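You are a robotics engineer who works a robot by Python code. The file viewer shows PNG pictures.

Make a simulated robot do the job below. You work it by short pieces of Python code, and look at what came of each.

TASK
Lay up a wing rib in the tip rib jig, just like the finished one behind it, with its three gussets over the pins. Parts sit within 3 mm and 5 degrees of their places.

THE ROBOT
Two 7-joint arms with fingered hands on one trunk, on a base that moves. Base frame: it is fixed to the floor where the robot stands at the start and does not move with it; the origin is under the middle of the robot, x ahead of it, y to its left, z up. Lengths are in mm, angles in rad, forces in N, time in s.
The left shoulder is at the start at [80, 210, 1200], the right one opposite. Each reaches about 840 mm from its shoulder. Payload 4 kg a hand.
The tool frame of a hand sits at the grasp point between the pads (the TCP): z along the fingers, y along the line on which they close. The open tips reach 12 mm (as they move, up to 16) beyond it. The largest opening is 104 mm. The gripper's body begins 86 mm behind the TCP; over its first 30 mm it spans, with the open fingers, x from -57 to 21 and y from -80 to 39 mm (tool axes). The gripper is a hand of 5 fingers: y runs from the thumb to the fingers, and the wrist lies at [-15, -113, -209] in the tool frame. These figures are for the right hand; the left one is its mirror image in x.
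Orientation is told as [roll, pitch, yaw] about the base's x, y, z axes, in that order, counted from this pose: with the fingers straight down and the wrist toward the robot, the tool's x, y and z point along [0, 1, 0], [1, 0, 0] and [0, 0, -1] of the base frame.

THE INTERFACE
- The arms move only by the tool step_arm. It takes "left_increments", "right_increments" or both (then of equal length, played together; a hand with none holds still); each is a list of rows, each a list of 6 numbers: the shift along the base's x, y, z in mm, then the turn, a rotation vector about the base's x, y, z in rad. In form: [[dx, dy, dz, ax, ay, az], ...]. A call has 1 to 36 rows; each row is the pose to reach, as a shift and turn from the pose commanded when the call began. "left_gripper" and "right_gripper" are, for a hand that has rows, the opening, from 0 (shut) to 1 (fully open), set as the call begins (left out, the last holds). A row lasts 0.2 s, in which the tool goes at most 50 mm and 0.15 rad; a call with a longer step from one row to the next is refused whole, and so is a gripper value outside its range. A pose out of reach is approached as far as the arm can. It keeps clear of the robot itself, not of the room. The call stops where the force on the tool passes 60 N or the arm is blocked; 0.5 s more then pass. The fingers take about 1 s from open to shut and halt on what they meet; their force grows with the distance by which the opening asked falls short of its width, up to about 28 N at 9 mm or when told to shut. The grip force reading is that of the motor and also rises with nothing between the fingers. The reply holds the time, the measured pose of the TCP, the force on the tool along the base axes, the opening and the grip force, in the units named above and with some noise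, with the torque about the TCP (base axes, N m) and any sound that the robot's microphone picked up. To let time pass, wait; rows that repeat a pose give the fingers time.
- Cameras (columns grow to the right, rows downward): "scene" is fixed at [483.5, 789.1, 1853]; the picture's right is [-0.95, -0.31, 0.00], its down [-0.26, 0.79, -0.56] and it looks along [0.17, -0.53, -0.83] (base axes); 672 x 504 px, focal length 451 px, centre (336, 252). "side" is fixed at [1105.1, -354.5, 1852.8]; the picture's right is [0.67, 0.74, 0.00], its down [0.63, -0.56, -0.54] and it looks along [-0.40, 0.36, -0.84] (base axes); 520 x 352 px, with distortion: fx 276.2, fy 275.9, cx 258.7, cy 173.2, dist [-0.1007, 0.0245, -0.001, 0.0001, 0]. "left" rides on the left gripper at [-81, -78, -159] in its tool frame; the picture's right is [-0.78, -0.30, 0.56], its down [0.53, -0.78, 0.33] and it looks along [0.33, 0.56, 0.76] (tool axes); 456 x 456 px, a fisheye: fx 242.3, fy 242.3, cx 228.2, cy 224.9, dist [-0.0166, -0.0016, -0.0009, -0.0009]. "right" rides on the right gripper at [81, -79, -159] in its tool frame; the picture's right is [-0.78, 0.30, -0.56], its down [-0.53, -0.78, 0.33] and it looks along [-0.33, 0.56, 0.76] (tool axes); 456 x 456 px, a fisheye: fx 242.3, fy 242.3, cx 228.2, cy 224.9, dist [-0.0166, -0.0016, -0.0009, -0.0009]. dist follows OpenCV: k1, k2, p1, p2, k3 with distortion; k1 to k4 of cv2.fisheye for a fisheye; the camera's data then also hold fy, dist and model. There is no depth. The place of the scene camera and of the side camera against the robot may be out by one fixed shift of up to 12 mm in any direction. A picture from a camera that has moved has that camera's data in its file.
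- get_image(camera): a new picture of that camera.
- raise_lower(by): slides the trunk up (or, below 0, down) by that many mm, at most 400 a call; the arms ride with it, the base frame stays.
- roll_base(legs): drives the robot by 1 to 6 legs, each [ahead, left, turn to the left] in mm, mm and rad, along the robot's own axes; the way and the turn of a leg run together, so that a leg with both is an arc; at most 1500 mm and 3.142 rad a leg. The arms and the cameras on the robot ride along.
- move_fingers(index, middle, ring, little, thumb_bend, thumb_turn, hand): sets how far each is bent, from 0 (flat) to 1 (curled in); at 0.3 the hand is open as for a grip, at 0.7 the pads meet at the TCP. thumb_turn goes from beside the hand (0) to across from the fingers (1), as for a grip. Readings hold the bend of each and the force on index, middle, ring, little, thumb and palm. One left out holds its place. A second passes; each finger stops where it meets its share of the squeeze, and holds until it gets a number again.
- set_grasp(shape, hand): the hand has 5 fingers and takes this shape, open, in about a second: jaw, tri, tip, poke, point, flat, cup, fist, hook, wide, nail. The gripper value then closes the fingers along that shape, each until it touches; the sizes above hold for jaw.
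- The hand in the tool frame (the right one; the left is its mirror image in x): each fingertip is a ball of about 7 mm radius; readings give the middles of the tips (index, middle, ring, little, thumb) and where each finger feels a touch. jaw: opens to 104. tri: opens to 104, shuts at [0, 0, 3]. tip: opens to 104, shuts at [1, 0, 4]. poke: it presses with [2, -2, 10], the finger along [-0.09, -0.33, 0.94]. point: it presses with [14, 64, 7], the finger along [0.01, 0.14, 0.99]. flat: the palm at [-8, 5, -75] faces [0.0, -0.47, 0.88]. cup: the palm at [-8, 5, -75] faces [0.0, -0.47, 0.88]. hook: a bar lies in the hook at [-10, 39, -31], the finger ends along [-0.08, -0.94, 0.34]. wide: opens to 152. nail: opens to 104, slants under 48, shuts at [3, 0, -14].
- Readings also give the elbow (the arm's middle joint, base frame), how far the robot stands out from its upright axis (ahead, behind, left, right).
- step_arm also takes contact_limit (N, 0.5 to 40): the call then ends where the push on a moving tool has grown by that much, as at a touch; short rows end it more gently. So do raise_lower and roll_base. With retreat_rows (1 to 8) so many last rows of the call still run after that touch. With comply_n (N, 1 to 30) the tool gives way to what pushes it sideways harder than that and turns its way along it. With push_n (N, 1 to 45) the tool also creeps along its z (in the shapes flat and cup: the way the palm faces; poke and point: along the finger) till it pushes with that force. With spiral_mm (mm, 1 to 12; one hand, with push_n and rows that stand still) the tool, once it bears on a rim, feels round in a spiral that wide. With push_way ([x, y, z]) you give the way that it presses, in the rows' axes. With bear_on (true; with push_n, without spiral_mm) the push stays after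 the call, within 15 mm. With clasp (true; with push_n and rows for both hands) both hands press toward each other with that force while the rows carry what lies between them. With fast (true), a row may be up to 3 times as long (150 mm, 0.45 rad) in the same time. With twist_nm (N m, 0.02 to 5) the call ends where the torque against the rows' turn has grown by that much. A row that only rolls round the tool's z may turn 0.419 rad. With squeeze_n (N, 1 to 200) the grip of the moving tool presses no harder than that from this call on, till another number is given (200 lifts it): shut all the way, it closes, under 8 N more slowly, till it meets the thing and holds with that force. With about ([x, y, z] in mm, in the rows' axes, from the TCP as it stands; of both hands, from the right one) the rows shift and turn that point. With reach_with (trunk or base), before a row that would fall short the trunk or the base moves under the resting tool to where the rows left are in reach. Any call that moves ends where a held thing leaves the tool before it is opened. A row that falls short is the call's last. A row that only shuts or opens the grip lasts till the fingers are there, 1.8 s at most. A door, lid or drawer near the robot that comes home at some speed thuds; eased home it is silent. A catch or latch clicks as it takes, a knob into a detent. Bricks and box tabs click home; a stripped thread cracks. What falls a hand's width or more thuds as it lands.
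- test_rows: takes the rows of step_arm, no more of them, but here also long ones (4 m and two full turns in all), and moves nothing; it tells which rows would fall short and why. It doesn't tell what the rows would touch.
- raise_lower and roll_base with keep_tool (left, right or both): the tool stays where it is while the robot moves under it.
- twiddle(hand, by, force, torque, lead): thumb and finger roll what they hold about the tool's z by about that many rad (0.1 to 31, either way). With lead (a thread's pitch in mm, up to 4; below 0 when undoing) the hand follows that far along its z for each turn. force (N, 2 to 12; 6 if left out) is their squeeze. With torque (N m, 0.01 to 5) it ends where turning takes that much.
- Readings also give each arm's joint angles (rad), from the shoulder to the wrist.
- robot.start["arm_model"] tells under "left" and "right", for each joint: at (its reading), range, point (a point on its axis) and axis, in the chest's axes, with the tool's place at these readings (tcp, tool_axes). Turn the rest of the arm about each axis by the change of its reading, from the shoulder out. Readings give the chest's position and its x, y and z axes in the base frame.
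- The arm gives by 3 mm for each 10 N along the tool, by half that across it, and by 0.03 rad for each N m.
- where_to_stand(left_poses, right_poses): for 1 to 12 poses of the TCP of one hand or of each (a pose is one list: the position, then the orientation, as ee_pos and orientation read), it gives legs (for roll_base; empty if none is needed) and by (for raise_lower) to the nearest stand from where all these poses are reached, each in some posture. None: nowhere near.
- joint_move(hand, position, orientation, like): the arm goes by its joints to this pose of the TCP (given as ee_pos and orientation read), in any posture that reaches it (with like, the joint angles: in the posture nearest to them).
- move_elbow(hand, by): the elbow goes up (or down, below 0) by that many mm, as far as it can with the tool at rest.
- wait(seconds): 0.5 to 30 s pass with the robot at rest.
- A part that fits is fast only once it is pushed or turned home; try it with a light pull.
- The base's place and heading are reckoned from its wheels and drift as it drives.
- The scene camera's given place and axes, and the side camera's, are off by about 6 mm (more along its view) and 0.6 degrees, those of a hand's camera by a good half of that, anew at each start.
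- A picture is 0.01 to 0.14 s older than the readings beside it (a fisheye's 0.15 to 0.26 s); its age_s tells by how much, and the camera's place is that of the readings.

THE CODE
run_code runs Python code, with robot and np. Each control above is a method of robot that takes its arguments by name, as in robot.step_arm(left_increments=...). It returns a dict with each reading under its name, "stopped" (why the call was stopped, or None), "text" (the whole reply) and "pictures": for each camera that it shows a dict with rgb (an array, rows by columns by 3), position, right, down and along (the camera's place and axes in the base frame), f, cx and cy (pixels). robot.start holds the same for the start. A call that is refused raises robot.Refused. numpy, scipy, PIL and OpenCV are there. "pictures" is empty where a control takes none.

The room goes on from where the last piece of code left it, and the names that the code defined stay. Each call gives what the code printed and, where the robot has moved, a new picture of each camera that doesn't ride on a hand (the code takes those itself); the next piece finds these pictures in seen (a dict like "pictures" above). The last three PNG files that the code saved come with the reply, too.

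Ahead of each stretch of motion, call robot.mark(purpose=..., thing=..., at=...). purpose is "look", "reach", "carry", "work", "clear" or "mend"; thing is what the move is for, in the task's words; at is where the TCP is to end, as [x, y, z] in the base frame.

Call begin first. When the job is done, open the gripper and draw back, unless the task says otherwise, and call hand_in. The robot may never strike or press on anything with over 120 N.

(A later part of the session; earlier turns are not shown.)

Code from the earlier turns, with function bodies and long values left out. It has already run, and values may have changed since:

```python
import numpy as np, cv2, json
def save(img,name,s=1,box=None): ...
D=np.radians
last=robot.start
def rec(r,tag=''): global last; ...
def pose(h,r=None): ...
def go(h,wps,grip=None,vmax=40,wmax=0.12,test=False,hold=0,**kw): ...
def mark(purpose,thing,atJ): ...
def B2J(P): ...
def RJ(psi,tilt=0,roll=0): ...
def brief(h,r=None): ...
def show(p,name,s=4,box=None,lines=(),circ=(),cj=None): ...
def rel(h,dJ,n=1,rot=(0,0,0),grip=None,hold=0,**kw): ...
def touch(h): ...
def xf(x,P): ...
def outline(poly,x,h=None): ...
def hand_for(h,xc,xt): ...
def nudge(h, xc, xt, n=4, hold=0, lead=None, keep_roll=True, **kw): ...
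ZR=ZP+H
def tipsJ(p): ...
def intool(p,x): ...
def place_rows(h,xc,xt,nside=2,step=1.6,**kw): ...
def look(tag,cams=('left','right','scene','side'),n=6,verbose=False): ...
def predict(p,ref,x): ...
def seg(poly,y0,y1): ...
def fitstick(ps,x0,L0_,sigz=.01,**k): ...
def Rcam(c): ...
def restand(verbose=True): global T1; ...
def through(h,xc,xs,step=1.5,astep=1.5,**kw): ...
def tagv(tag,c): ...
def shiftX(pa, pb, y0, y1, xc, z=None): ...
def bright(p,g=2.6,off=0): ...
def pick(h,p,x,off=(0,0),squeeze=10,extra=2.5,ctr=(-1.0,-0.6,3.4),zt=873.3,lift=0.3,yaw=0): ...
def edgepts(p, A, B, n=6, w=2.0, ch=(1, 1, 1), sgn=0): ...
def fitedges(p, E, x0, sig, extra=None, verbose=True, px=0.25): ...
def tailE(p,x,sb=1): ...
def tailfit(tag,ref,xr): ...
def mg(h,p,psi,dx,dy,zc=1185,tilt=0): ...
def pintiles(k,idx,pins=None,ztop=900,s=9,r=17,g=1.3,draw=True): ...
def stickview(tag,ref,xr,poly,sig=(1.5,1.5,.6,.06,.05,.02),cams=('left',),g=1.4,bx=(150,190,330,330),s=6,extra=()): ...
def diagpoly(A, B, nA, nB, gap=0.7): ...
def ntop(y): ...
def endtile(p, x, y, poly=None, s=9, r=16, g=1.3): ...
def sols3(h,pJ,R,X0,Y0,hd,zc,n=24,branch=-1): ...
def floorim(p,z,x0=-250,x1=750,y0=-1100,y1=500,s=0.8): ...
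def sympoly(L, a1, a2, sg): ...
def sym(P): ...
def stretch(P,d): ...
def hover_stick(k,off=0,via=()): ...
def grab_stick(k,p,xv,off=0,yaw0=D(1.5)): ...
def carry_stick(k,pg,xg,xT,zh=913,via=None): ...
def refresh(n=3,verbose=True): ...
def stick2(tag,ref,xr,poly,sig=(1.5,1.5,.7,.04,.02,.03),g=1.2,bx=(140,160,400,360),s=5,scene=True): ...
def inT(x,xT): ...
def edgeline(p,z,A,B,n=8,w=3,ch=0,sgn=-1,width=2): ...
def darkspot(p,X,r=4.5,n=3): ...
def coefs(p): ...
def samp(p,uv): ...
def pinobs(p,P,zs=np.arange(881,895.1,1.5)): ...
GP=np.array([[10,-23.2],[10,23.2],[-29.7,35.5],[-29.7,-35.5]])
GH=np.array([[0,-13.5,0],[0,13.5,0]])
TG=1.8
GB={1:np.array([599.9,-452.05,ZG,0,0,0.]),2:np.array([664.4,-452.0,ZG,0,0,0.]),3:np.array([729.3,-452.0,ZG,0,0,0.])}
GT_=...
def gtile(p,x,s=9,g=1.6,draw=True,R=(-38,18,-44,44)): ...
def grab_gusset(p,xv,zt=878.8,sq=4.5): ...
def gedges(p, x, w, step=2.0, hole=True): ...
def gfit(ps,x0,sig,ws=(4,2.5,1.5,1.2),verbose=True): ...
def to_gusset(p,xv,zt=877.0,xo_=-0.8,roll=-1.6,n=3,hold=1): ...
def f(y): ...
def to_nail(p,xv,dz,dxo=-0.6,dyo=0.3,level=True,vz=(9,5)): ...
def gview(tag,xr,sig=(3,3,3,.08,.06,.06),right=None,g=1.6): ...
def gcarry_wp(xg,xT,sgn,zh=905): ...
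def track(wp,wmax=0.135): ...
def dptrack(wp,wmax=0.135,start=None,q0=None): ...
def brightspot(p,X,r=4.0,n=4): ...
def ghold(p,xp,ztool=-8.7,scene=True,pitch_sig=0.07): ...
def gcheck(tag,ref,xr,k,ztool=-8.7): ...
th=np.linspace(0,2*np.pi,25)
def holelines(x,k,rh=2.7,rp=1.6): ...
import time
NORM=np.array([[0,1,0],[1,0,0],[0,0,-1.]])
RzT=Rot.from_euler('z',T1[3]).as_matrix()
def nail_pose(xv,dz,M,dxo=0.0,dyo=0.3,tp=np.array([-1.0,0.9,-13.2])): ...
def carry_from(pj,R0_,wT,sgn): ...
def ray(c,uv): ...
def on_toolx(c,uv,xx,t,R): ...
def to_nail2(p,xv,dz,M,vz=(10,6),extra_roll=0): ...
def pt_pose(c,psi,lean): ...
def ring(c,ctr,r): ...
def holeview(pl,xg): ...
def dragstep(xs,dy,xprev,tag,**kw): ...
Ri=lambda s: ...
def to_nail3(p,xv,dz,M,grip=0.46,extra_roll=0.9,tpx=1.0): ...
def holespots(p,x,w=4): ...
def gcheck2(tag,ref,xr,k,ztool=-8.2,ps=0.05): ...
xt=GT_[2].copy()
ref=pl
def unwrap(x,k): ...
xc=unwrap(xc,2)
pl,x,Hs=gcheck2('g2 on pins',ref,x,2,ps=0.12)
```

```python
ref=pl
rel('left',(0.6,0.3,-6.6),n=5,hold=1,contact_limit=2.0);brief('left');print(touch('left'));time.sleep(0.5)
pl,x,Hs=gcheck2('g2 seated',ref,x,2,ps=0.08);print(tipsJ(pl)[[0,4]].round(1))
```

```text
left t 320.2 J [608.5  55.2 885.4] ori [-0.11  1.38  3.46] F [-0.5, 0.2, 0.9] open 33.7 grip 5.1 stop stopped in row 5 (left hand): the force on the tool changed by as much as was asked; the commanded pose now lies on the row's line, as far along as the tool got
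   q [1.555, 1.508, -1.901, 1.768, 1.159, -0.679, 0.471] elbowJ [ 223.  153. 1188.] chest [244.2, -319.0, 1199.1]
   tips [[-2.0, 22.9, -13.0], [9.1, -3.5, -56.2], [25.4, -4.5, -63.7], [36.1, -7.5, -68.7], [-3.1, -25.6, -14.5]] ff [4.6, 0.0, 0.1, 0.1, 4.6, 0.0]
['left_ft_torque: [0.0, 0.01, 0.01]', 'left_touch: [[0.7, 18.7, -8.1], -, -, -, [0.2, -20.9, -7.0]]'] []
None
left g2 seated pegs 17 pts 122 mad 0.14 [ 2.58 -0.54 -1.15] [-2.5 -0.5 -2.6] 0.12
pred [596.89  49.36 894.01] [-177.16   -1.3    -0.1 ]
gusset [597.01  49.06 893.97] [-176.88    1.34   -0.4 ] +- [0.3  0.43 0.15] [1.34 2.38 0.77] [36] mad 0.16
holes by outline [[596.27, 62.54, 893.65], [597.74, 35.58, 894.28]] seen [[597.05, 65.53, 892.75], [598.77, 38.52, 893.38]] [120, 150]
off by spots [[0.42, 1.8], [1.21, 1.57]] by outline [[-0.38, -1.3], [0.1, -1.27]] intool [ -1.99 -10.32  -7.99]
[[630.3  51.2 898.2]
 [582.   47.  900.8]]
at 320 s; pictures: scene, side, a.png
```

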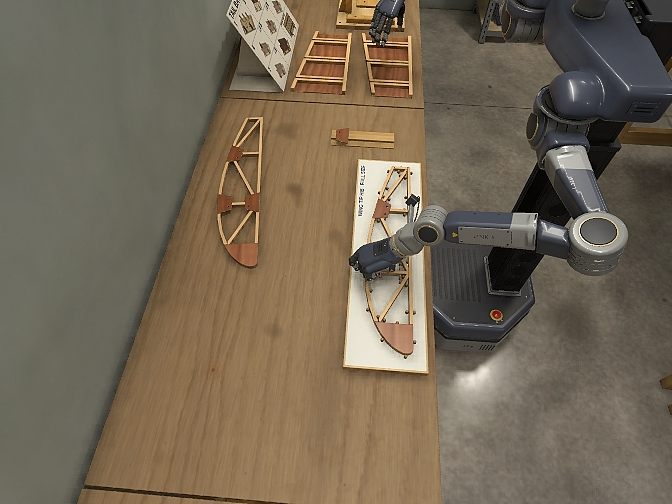

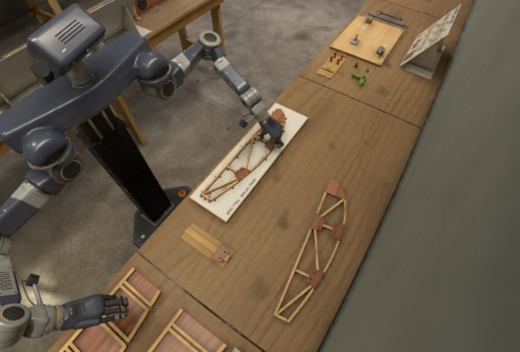

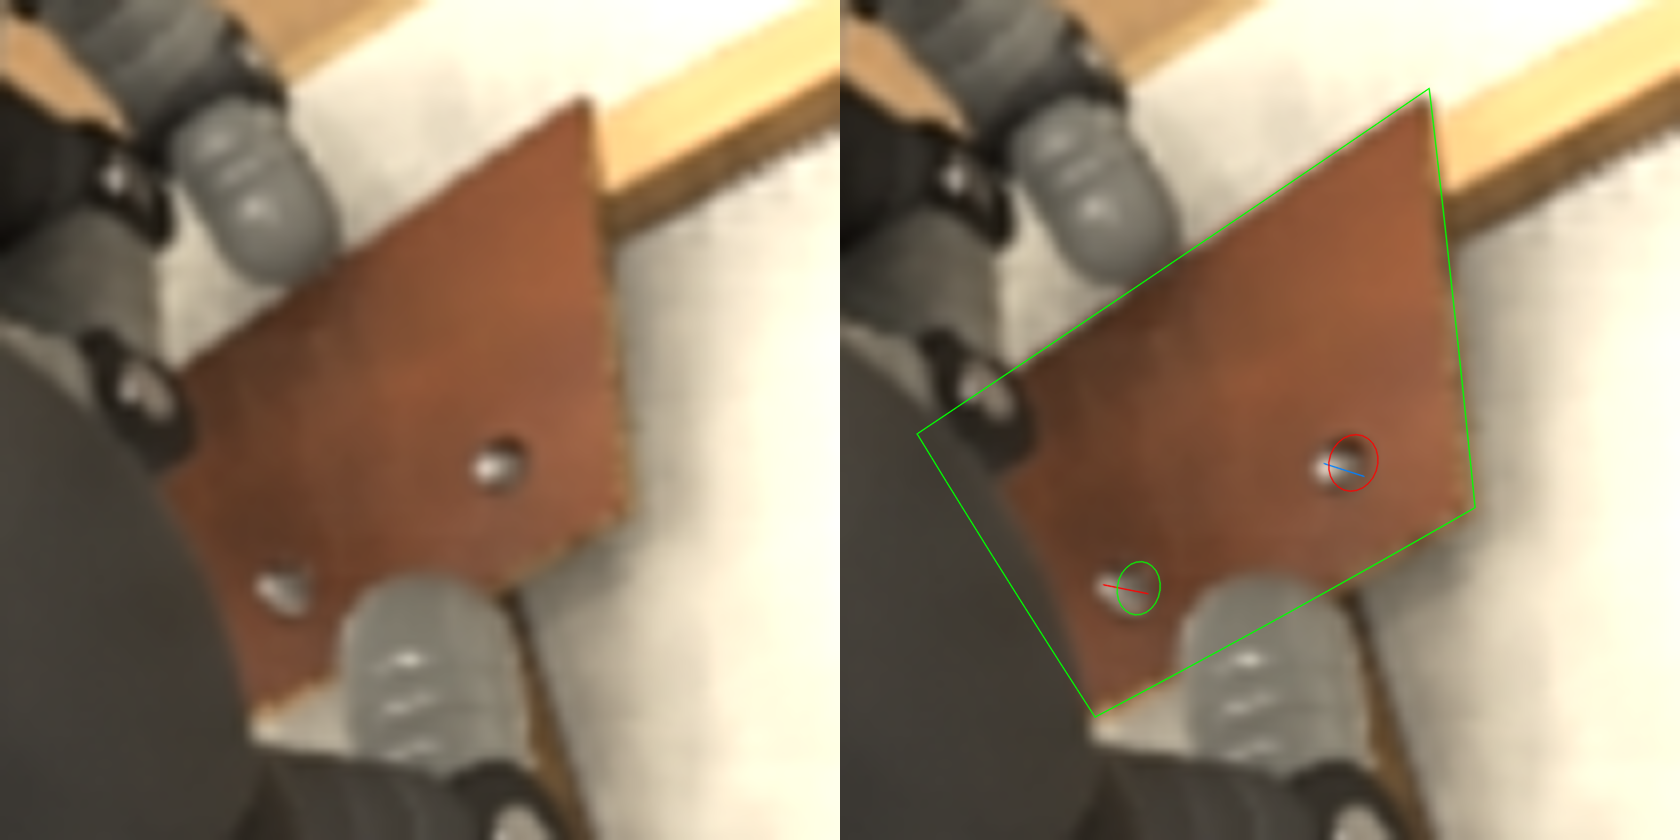

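```python
p0,R0_=pose('left');pj=B2J(p0)
xf_=GB[3].copy();xf_[2]=873.4;xf_[4:]=0
wh=nail_pose(xf_,34,NORM);wg=nail_pose(xf_,0,NORM)
wp=[(pj+[0,0,14],R0_,8),(pj+[6,-25,42],R0_,25),(np.array([665,-200,940.]),RJ(1),42),(wh[0]+[-5,30,16],wh[1],42),(wh[0],wh[1],16)]
dptrack(wp)
mark('clear','gusset',pj+[6,-25,42])
rel('left',(0,0,-0.5),n=2,grip=0.46,squeeze_n=200);brief('left');time.sleep(0.3)
pl=look('g2 open',cams=('left',),n=16,verbose=True)['left'];xG2=gfit([pl],GT_[2],(2,2,1.5,.05,.05,.05))
pins=[np.array([[*q[:2],ZR],[*q[:2],897.7]]) for q in xf(GT_[2],GH)]
save(np.hstack([show(bright(pl,1.5),None,8,box=(180,210,285,315)),show(bright(pl,1.5),None,8,box=(180,210,285,315),lines=outline(GP,xG2,TG)[:1]+pins)]),'c.png')
ok=abs(xG2[2]-891.9)<2 and np.linalg.norm(xG2[:2]-GT_[2][:2])<2.2;print(ok)
if ok:
    mark('reach','gusset',wg[0])
    go('left',wp,hold=2);brief('left');time.sleep(0.3)
    pl,xg2=gview('g1 hover',xf_,sig=(3,3,.7,.08,.02,.02),right=xf_[None,:3])
```

```text
best 0.4
   0.42 [ 1.44  1.74 -2.12  1.76  1.24 -0.44  0.63] [ 259.  144. 1260.]
   0.52 [ 1.35  1.64 -1.85  1.91  1.06 -0.8   0.86] [ 284.  146. 1226.]
   0.72 [ 0.72  1.44 -1.68  1.84  0.81 -1.26  1.27] [ 449.   61. 1164.]
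   0.63 [ 0.06  1.29 -1.49  1.32  0.66 -1.38  1.29] [ 523. -112. 1114.]
   0.65 [-0.06  1.24 -1.43  1.19  0.6  -1.36  1.28] [ 522. -145. 1101.]
left t 321.7 J [609.4  56.2 884.9] ori [-0.17  1.38  3.63] F [-0.2, -0.5, -0.5] open 48.5 grip 0.0 stop None
   q [1.552, 1.506, -1.902, 1.765, 1.159, -0.677, 0.469] elbowJ [ 226.  152. 1187.] chest [244.3, -318.9, 1199.1]
   tips [[-1.0, 31.6, -13.8], [8.8, -4.3, -46.6], [25.1, -7.0, -57.2], [36.3, -9.0, -63.1], [-1.6, -32.0, -14.0]] ff [0.0, 0.0, 0.1, 0.1, 0.0, 0.0]
left g2 open pegs 17 pts 118 mad 0.13 [ 1.8  -0.88 -1.91] [-0.8 -0.2 -2.6] 0.11
gusset [598.11  49.82 892.05] [182.48  -0.14   0.41] +- [0.59 0.54 1.32] [1.27 2.16 1.39] [43] mad 0.1
True
left t 326.6 J [ 718.1 -451.   899.6] ori [ 0.11 -0.11 -0.73] F [0.1, 0.3, -0.1] open 48.5 grip 0.1 stop None
   q [-0.051, 1.412, -1.67, 1.218, 0.805, -1.274, 1.417] elbowJ [ 536. -142. 1149.] chest [245.4, -320.7, 1195.4]
   tips [[-1.0, 31.6, -13.8], [8.8, -4.3, -46.6], [25.0, -6.4, -55.4], [36.8, -7.6, -62.2], [-1.6, -32.0, -14.0]] ff [0.0, 0.1, 0.0, 0.1, 0.0, 0.0]
left g1 hover pegs 4 pts 18 mad 0.06 [ 1.4   0.66 -0.02] [-0.3  0.7 -1.2] 0.06
tool [ 716.91 -452.23  897.89]
gusset [ 728.92 -451.47  873.48] [0.68 0.31 0.29] +- [0.38 0.35 0.64] [0.65 0.81 0.87] [76] mad 0.19
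tips in gusset [[19.3, -2.3, 38.4], [-44.3, -1.2, 38.1]] intool [ 0.84 11.94 24.45]
at 327 s; pictures: scene, side, c.png, a.png, b.png
```

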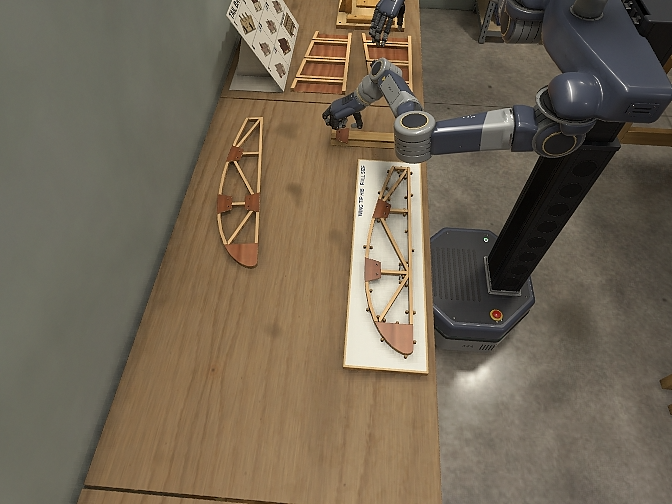

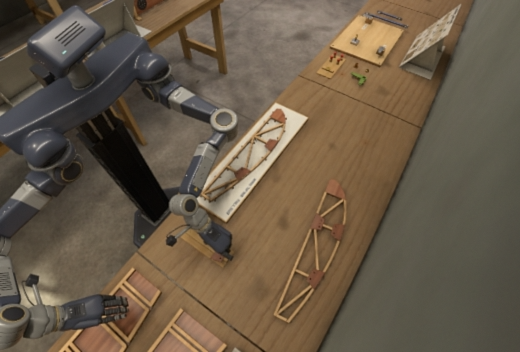

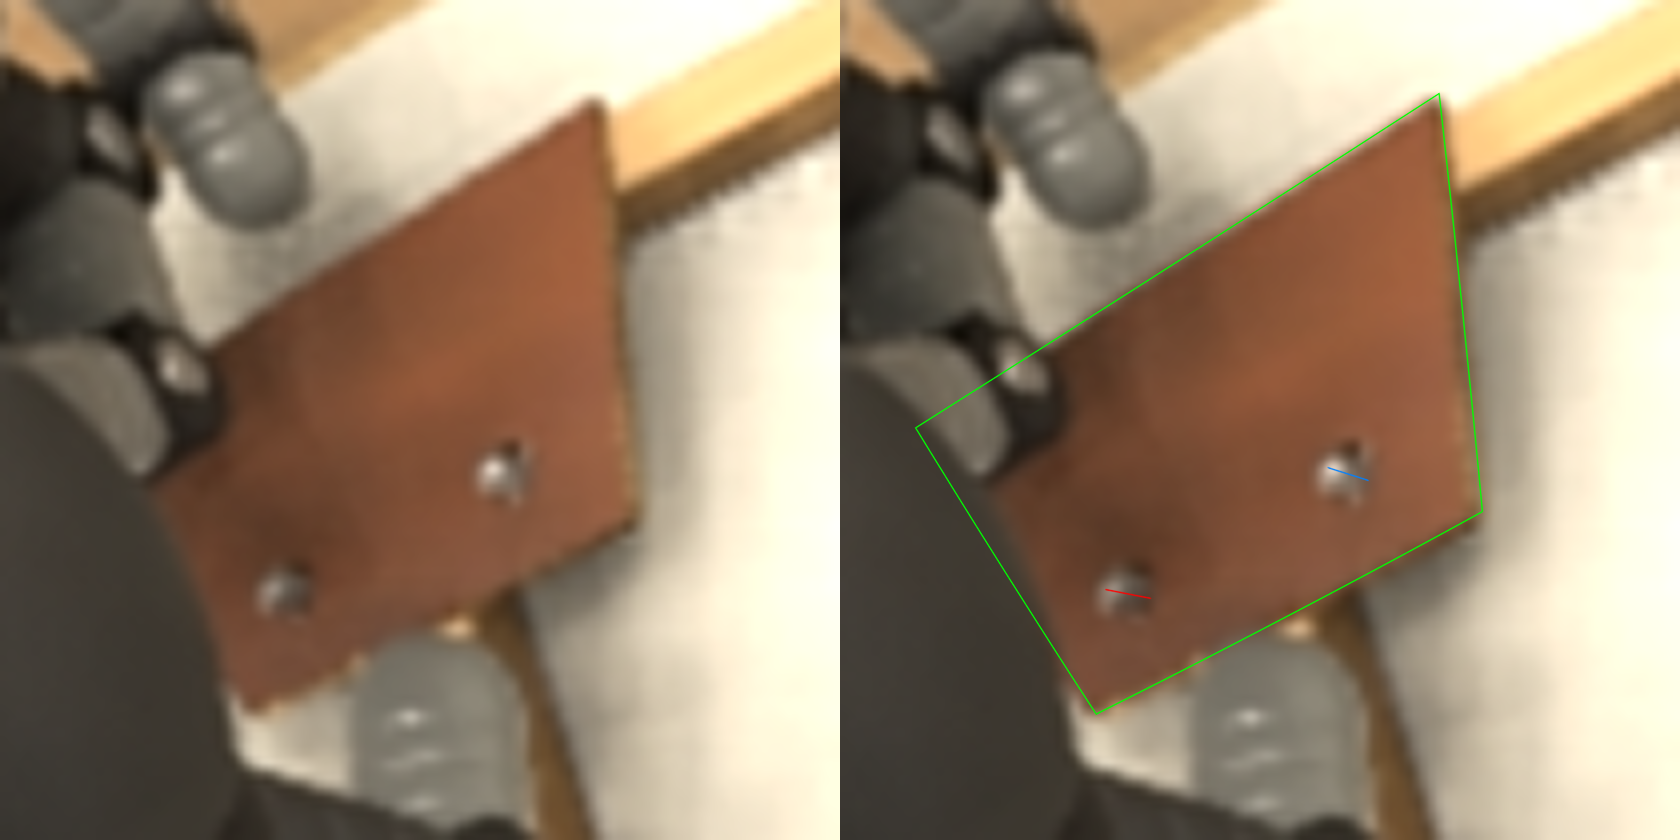

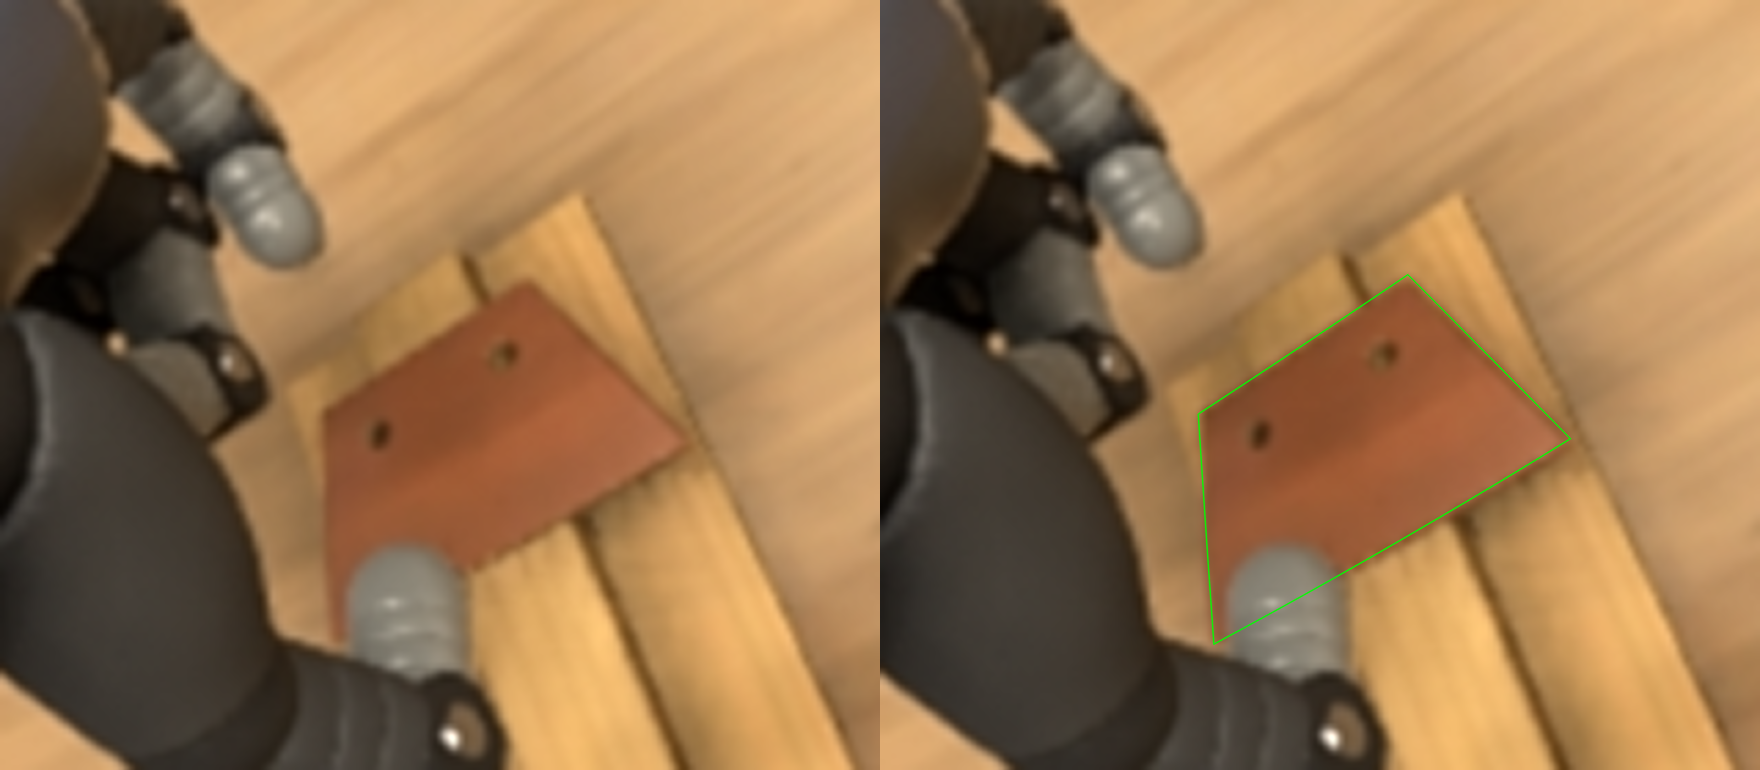

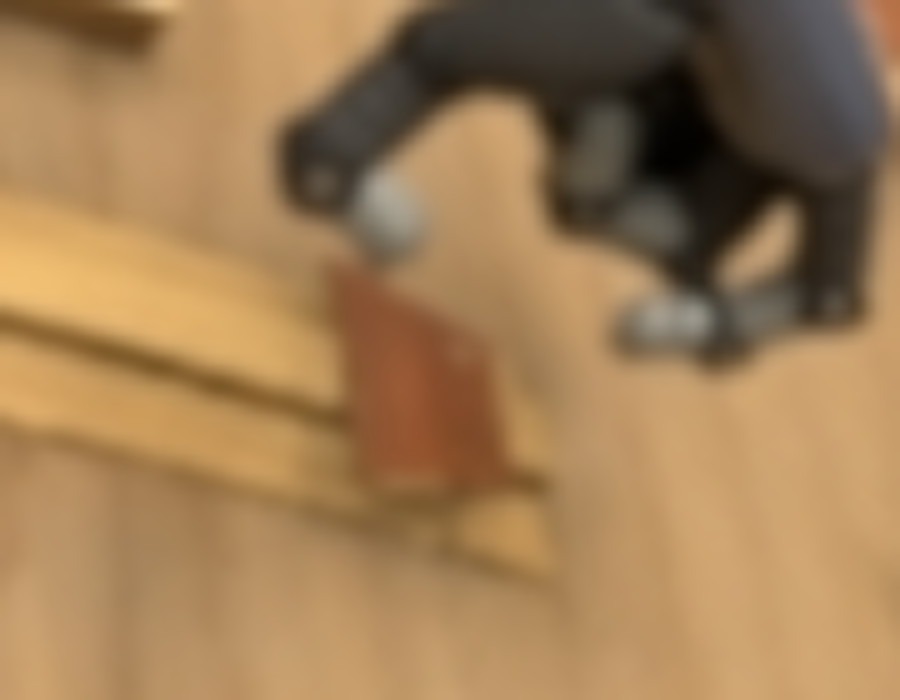

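```python
xg2[4:]=0;xg2[2]=873.4
to_nail3(pl,xg2,4.0,NORM,grip=None,tpx=0.3);time.sleep(0.3)
pl,xg3=gview('g1 low',xg2,sig=(2,2,.7,.05,.02,.02));print(tipsJ(pl)[[0,4]].round(1))
```

```text
[ 716.9 -452.2  897.9] [  0.5   0.3 -28.2] [-0.2  1.   1.5]
left t 328.1 J [ 717.6 -451.9  870.8] ori [-0.23  1.03  0.3 ] F [-0.3, 0.1, -1.1] open 48.5 grip 0.0 stop None
   q [-0.063, 1.356, -1.679, 1.173, 0.777, -1.241, 1.433] elbowJ [ 535. -146. 1134.] chest [245.4, -320.6, 1195.4]
   tips [[-1.0, 31.6, -13.8], [8.8, -4.3, -46.6], [25.0, -6.4, -55.4], [36.8, -7.6, -62.2], [-1.6, -32.0, -14.0]] ff [0.0, 0.0, 0.1, 0.1, 0.0, 0.0]
few pegs
tool [ 716.88 -451.76  870.61]
gusset [ 728.88 -452.86  873.21] [0.91 0.25 0.16] +- [0.36 0.36 0.62] [0.51 0.84 0.87] [67] mad 0.21
tips in gusset [[19.8, -0.0, 10.7], [-43.8, 0.2, 11.9]] intool [-1.13 11.95 -2.81]
[[ 748.7 -452.6  883.8]
 [ 685.1 -453.4  885.2]]
at 328 s; pictures: scene, side, a.png
```

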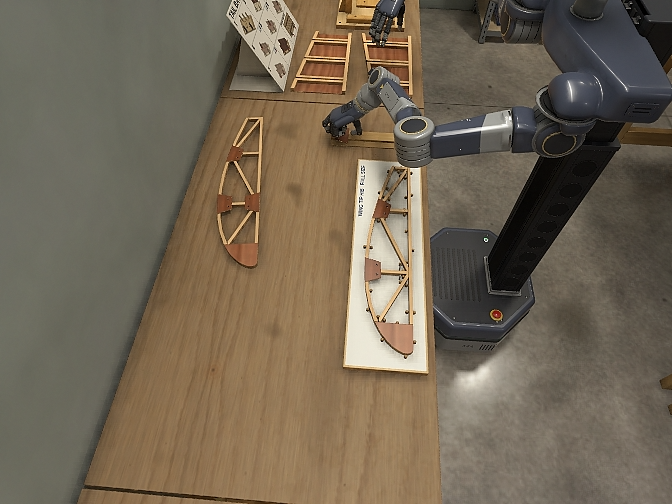

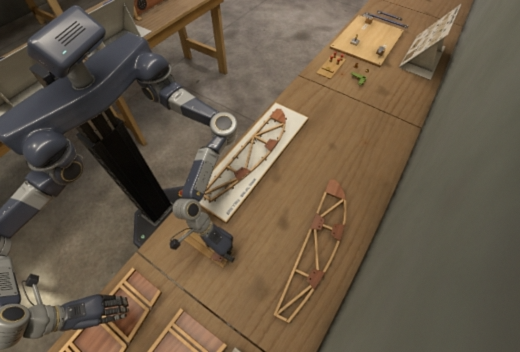

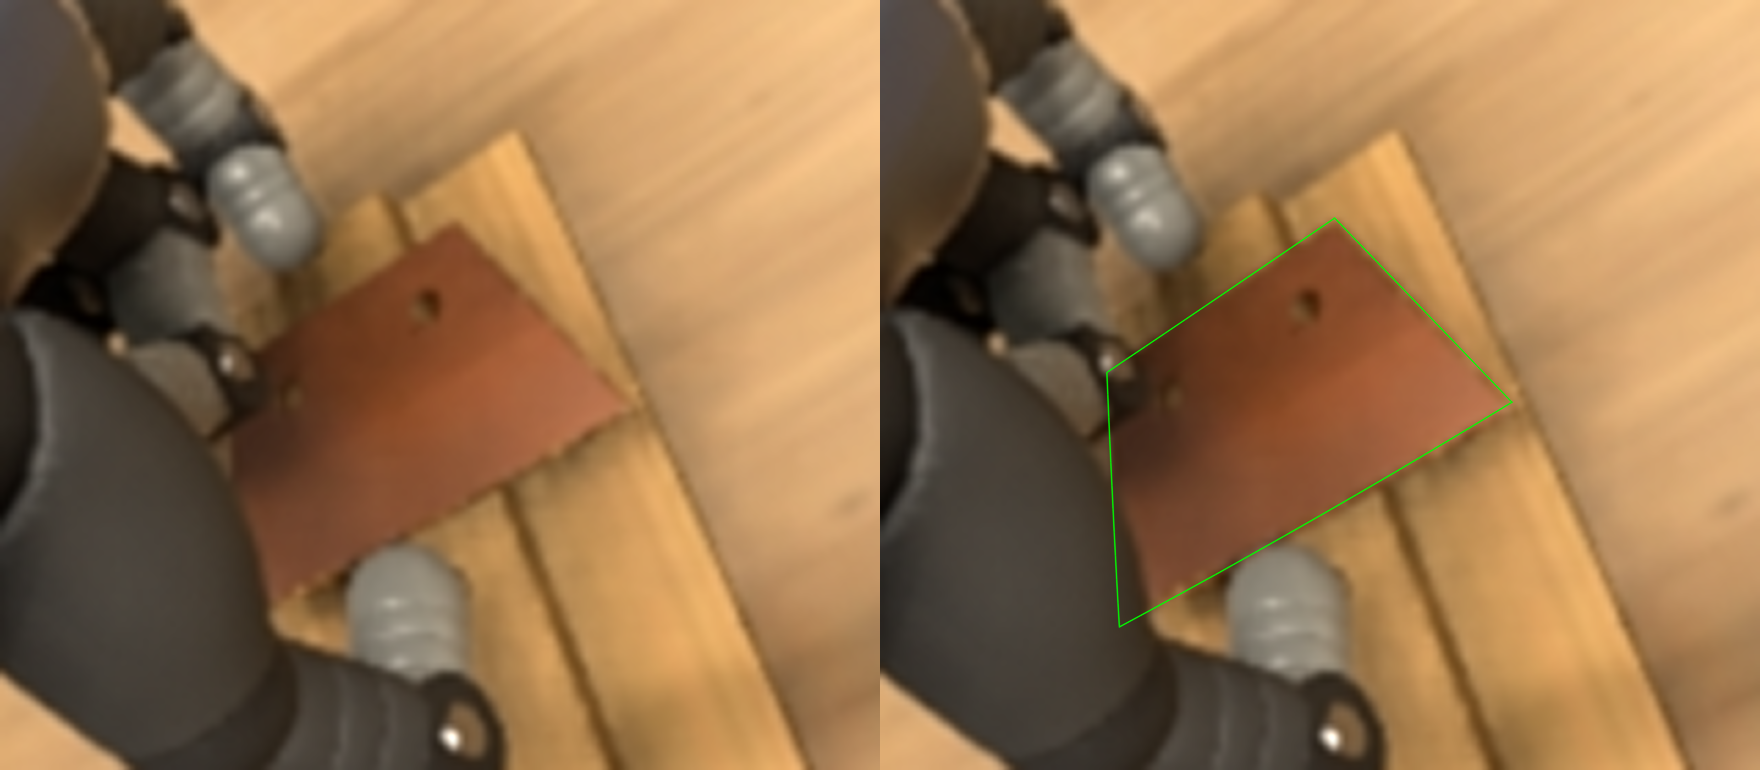

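```python
rows=[np.r_[RzT@np.array([0.4,-1.5,z]),0,0,0] for z in (-2.0,-3.6,-3.6,-3.6)]
rec(robot.step_arm(left_increments=np.round(rows,3).tolist(),push_n=3));brief('left');print(touch('left'))
```

```text
left t 329.4 J [ 718.8 -452.5  866.1] ori [-0.23  0.97  0.3 ] F [0.1, 0.4, 2.7] open 47.3 grip 0.0 stop None
   q [-0.072, 1.344, -1.681, 1.155, 0.764, -1.229, 1.435] elbowJ [ 530. -148. 1131.] chest [245.0, -320.7, 1195.4]
   tips [[-1.0, 31.6, -13.8], [8.8, -4.3, -46.6], [25.0, -6.4, -55.4], [36.8, -7.6, -62.2], [-0.7, -31.1, -14.9]] ff [2.4, 0.0, 0.0, 0.1, 0.3, 0.0]
['left_mean force: [0.13, 0.01, 3.06]', 'left_ft_torque: [0.03, -0.04, -0.01]', 'left_touch: [[-3.1, 27.5, -6.9], -, -, -, [3.2, -26.0, -6.6]]'] []
None
at 329 s; pictures: scene, side
```

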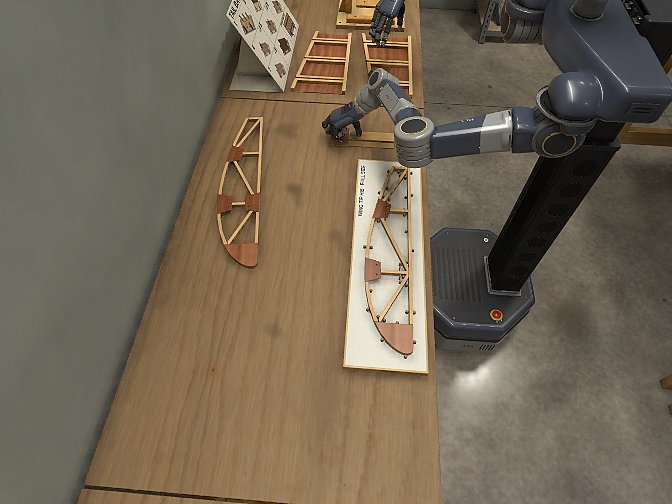

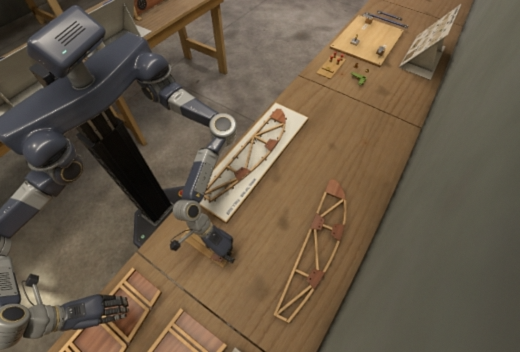

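```python
rel('left',(0,0,-0.2),n=1,hold=1,rot=(0,D(-0.5),0),push_n=3);print(touch('left'),last['left_finger forces'])
rel('left',(0,0,0),n=2,push_n=3,grip=0,squeeze_n=5);brief('left');print(touch('left'))
if min(np.array(last['left_finger forces'])[[0,4]])<3.8:
    rel('left',(0,0,0),n=4,push_n=3);brief('left');print(touch('left'))
time.sleep(0.3)
pl,xg4=gview('g1 shut',xg3,sig=(2,2,.7,.05,.03,.03));print(tipsJ(pl)[[0,4]].round(1))
```

```text
['left_ft_torque: [0.0, -0.04, -0.04]', 'left_touch: [[-3.5, 26.8, -5.7], -, -, -, [2.6, -26.4, -5.8]]'] []
None [2.7, 0.0, 0.0, 0.1, 1.8, 0.0]
left t 330.9 J [ 718.4 -452.2  866. ] ori [-0.23  0.4   0.25] F [0.9, 1.0, 1.3] open 35.1 grip 4.9 stop None
   q [-0.07, 1.342, -1.686, 1.164, 0.752, -1.23, 1.447] elbowJ [ 530. -148. 1131.] chest [244.8, -320.8, 1196.5]
   tips [[-1.6, 23.5, -14.6], [8.8, -4.3, -46.6], [25.0, -6.4, -55.4], [36.8, -7.6, -62.2], [-2.0, -27.0, -14.0]] ff [2.3, 0.1, 0.0, 0.1, 1.1, 0.0]
['left_mean force: [0.35, 0.27, 2.18]', 'left_ft_torque: [0.01, -0.01, 0.02]', 'left_touch: [[-2.9, 20.6, -8.0], -, -, -, [1.0, -20.8, -8.5]]'] []
None
left t 332.1 J [ 718.3 -452.5  866.1] ori [-0.23  0.34  0.25] F [1.2, -0.1, 4.4] open 34.5 grip 5.6 stop None
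   q [-0.07, 1.34, -1.684, 1.164, 0.75, -1.23, 1.445] elbowJ [ 530. -148. 1131.] chest [244.5, -320.9, 1196.5]
   tips [[-1.6, 23.5, -14.6], [9.2, -3.5, -55.7], [25.2, -5.7, -64.4], [36.1, -6.0, -68.4], [-2.5, -25.8, -15.6]] ff [7.7, 0.0, 0.1, 0.1, 6.1, 0.0]
['left_mean force: [-0.15, 0.24, 3.06]', 'left_ft_torque: [0.01, -0.02, -0.01]', 'left_touch: [[-0.1, 20.1, -7.9], -, -, -, [0.6, -21.5, -8.3]]'] []
None
few pegs
tool [ 716.54 -453.83  865.87]
gusset [ 727.59 -452.61  873.21] [ 0.16  0.56 -0.4 ] +- [0.44 0.42 0.66] [0.81 1.43 1.14] [44] mad 0.14
tips in gusset [[12.6, -2.6, 7.1], [-36.7, -3.6, 8.7]] intool [ 1.15 11.03 -7.39]
[[ 740.1 -455.3  880.4]
 [ 690.8 -456.3  881.6]]
at 332 s; pictures: scene, side, a.png
```

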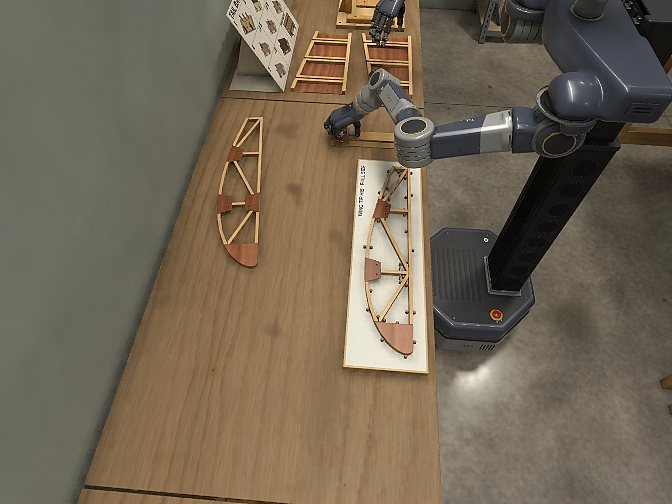

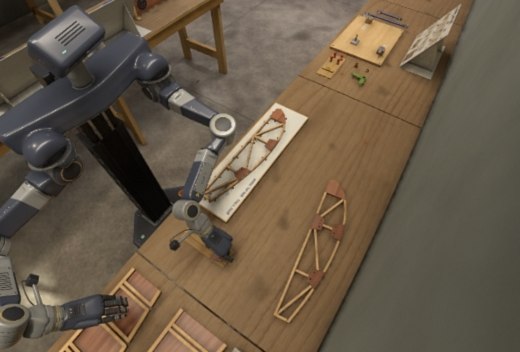

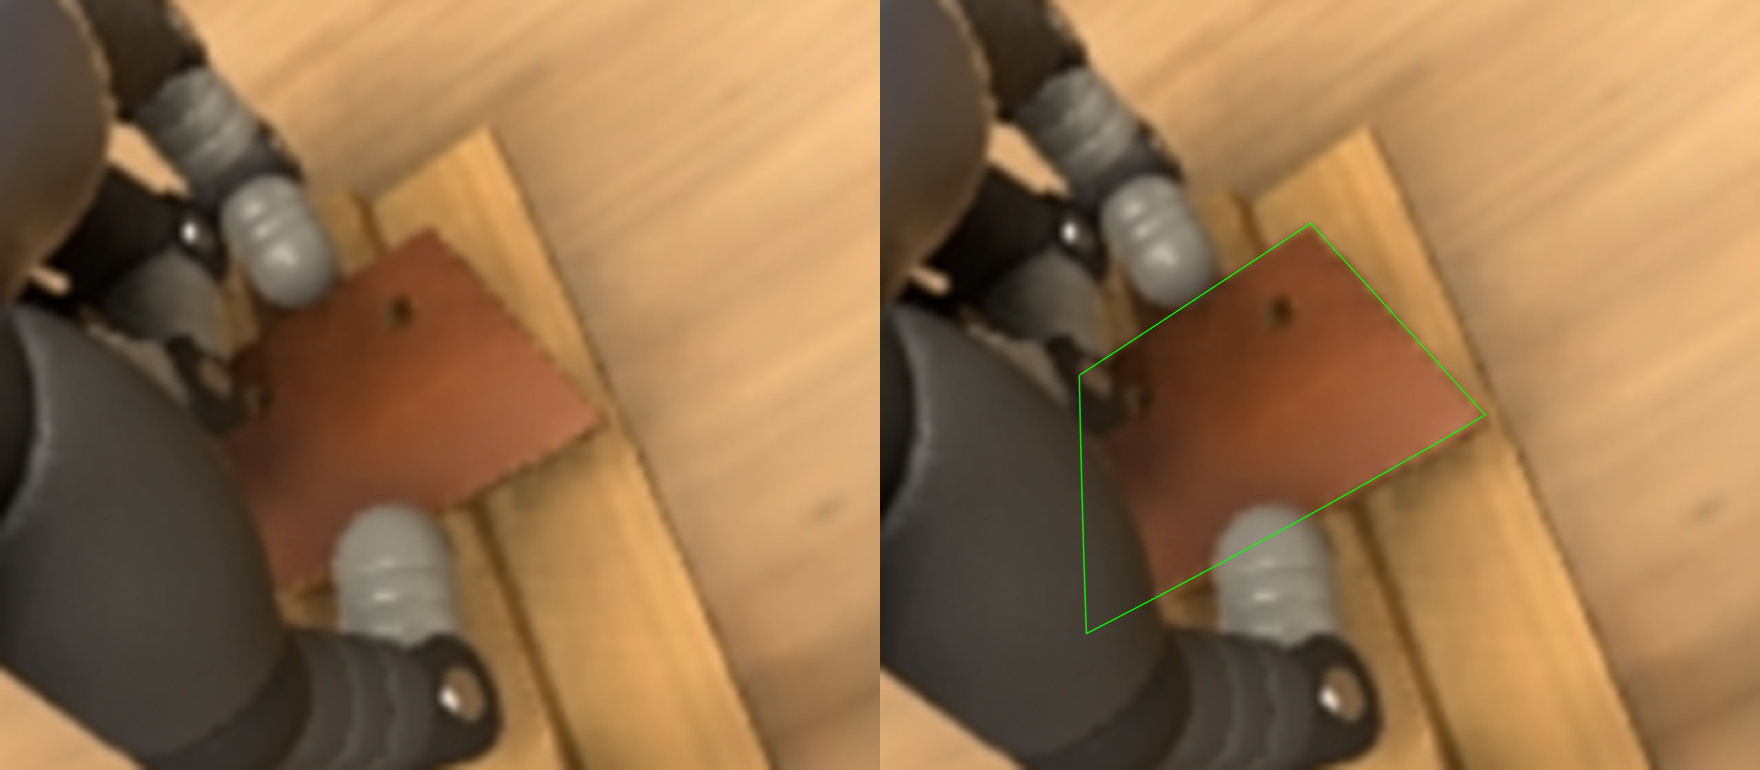

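```python
mark('carry','gusset',hand_for('left',xg4,GT_[1])[0])
ref=pl
rel('left',(0,0,15),n=3,hold=1);brief('left');print(touch('left'));time.sleep(0.3)
pl=look('g1 lifted',cams=('left',),n=16,verbose=True)['left'];xp=predict(pl,ref,xg4);xg5,Hs=ghold(pl,xp,ztool=-8.2);print(intool(pl,xg5)[0].round(2))
save(np.hstack([show(bright(pl,1.6),None,5.5,box=(160,190,320,330)),show(bright(pl,1.6),None,5.5,box=(160,190,320,330),lines=outline(GP,xg5,TG)[:1])]),'a.png')
wc=gcarry_wp(xg5,GT_[1],0,zh=906);dptrack(wc);go('left',wc,test=True,wmax=0.125,hold=2)
```

```text
left t 333.1 J [ 716.7 -451.2  879.6] ori [-0.17  0.46  0.25] F [0.3, 0.6, -0.5] open 34.2 grip 4.7 stop None
   q [-0.061, 1.361, -1.663, 1.187, 0.764, -1.26, 1.433] elbowJ [ 532. -144. 1136.] chest [246.4, -320.9, 1195.6]
   tips [[-1.9, 24.7, -12.9], [9.1, -3.2, -57.4], [25.2, -5.7, -64.4], [36.1, -6.0, -68.4], [-2.5, -25.8, -15.6]] ff [4.9, 0.0, 0.0, 0.0, 4.8, 0.1]
['left_ft_torque: [-0.01, 0.01, 0.0]', 'left_touch: [[2.3, 20.0, -7.7], -, -, -, [2.2, -19.9, -8.1]]'] []
None
few pegs
gusset [ 726.63 -451.52  887.07] [ 1.26  4.73 -0.2 ] +- [0.24 0.35 0.15] [0.73 1.99 0.73] [43] mad 0.1
holes by outline [[726.93, -464.97, 885.96], [726.33, -438.07, 888.19]] seen [[725.03, -474.85, 885.06], [726.2, -438.43, 887.29]] [6, 43]
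[ 0.75 10.17 -8.17]
best 0.21
   0.7 [-0.05  1.31 -1.58  1.2   0.7  -1.3   1.38] [ 530. -145. 1118.]
   0.64 [ 0.36  1.42 -1.64  1.67  0.78 -1.37  1.41] [ 510.  -28. 1152.]
   0.47 [ 1.07  1.52 -1.77  2.09  0.84 -1.11  1.22] [ 366.  120. 1187.]
   0.23 [ 1.64  1.86 -2.07  2.05  1.23 -0.41  0.63] [ 203.  131. 1290.]
   0.22 [ 1.62  1.94 -2.28  1.94  1.62 -0.17  0.22] [ 209.  121. 1318.]
22 every row is in reach
left fingertips at the last pose, as now bent (base frame): [[522.0, 175.0, 910.0], [493.0, 181.0, 954.0], [486.0, 196.0, 960.0], [483.0, 208.0, 964.0], [473.0, 163.0, 912.0]]
at 333 s; pictures: scene, side, a.png
```

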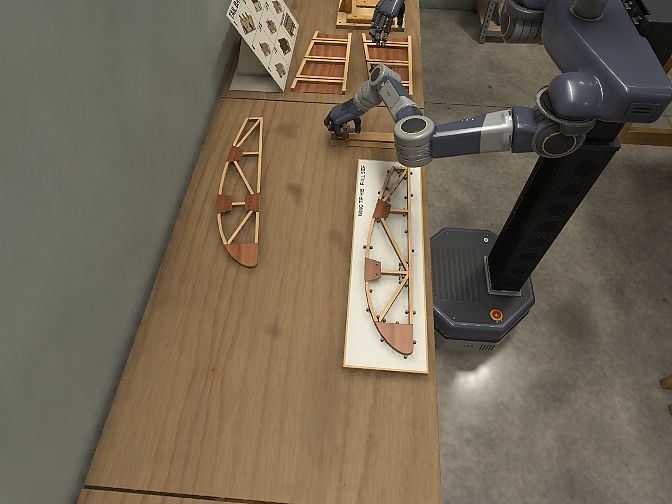

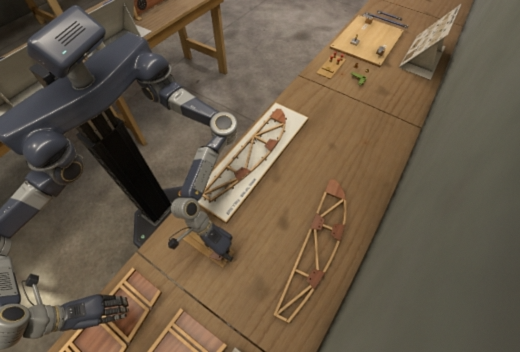

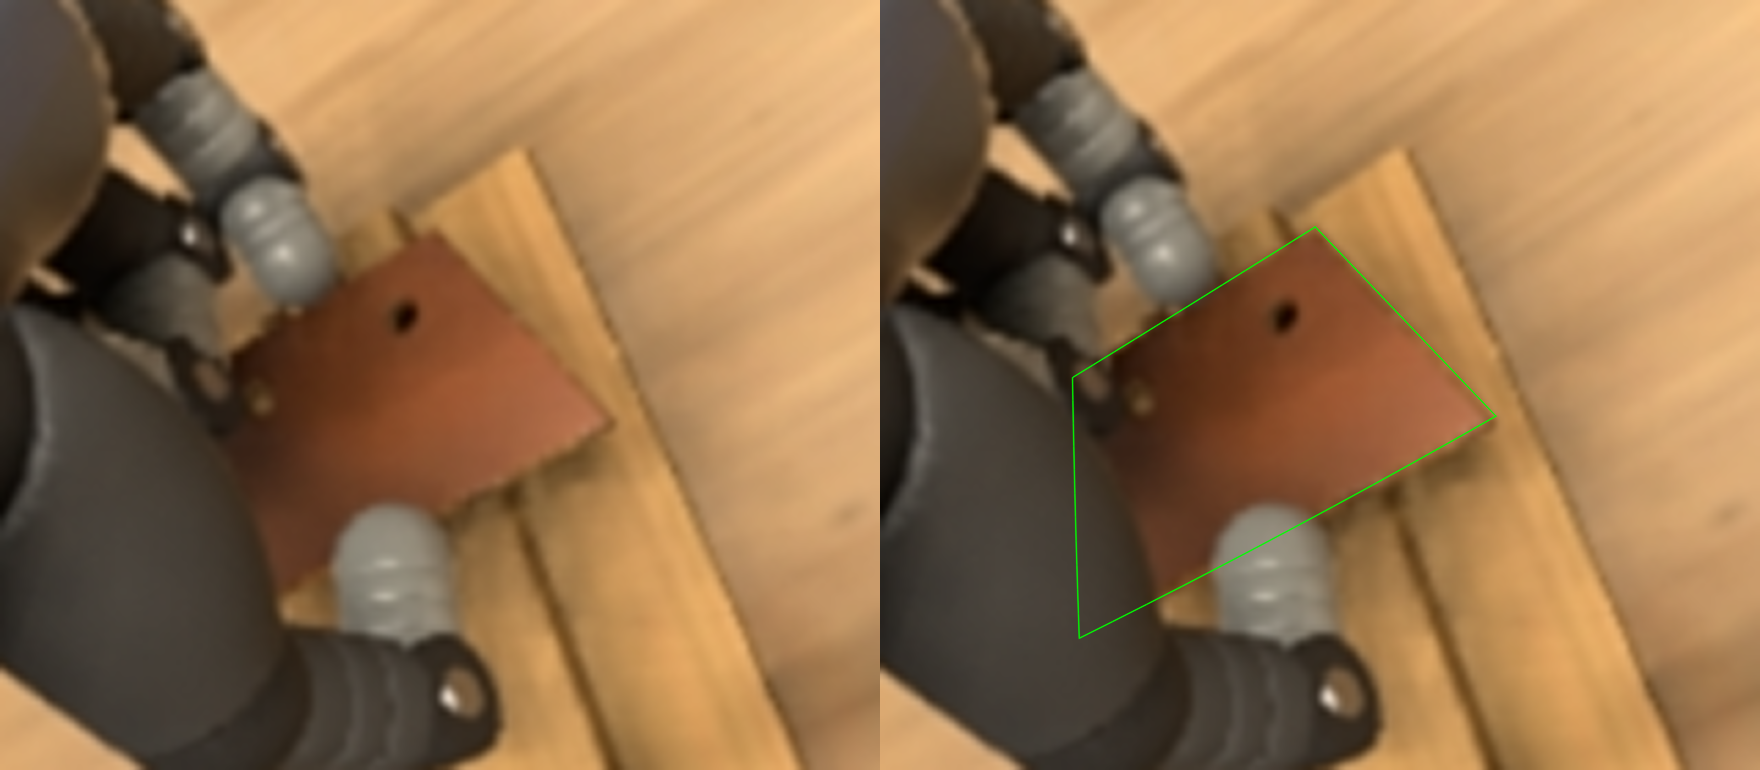

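```python
xq=xg5.copy();xq[4]*=2;wc=gcarry_wp(xq,GT_[1],0,zh=907);ref=pl
go('left',wc,wmax=0.125,hold=2);brief('left');print(touch('left'));time.sleep(0.3)
pl,x,Hs=gcheck2('g1 over',ref,xg5,1,ps=0.12)
```

```text
left t 337.9 J [532.5  51.6 899.8] ori [-4.93  0.52 -0.9 ] F [-0.4, 0.5, 0.1] open 33.8 grip 4.6 stop None
   q [1.824, 1.621, -1.967, 1.934, 1.489, -0.539, 0.12] elbowJ [ 144.  138. 1219.] chest [243.8, -319.0, 1196.8]
   tips [[-1.9, 24.7, -12.9], [9.1, -3.2, -57.4], [25.2, -5.7, -64.4], [36.1, -6.0, -68.4], [-2.5, -25.8, -15.6]] ff [4.6, 0.0, 0.0, 0.1, 4.6, 0.1]
['left_mean force: [0.22, 0.35, -0.11]', 'left_ft_torque: [0.0, -0.03, 0.02]', 'left_touch: [[3.0, 20.1, -7.6], -, -, -, [1.5, -20.2, -7.4]]'] []
None
left g1 over pegs 16 pts 94 mad 0.14 [ 1.87 -0.7  -0.93] [ 0.2  0.4 -2. ] 0.12
pred [541.43  48.53 907.57] [ 0.23  0.01 -0.07]
gusset [541.54  48.89 907.42] [-0.03  2.49  0.15] +- [0.25 0.33 0.15] [0.89 2.3  0.78] [45] mad 0.11
holes by outline [[541.53, 35.4, 906.83], [541.55, 62.37, 908.01]] seen [[541.32, 35.04, 905.93], [541.7, 61.74, 907.11]] [107, 135]
off by spots [[1.37, -2.98], [1.78, -3.3]] by outline [[1.63, -2.7], [1.65, -2.73]] intool [ 1.11 10.27 -8.05]
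at 338 s; pictures: scene, side, a.png
```

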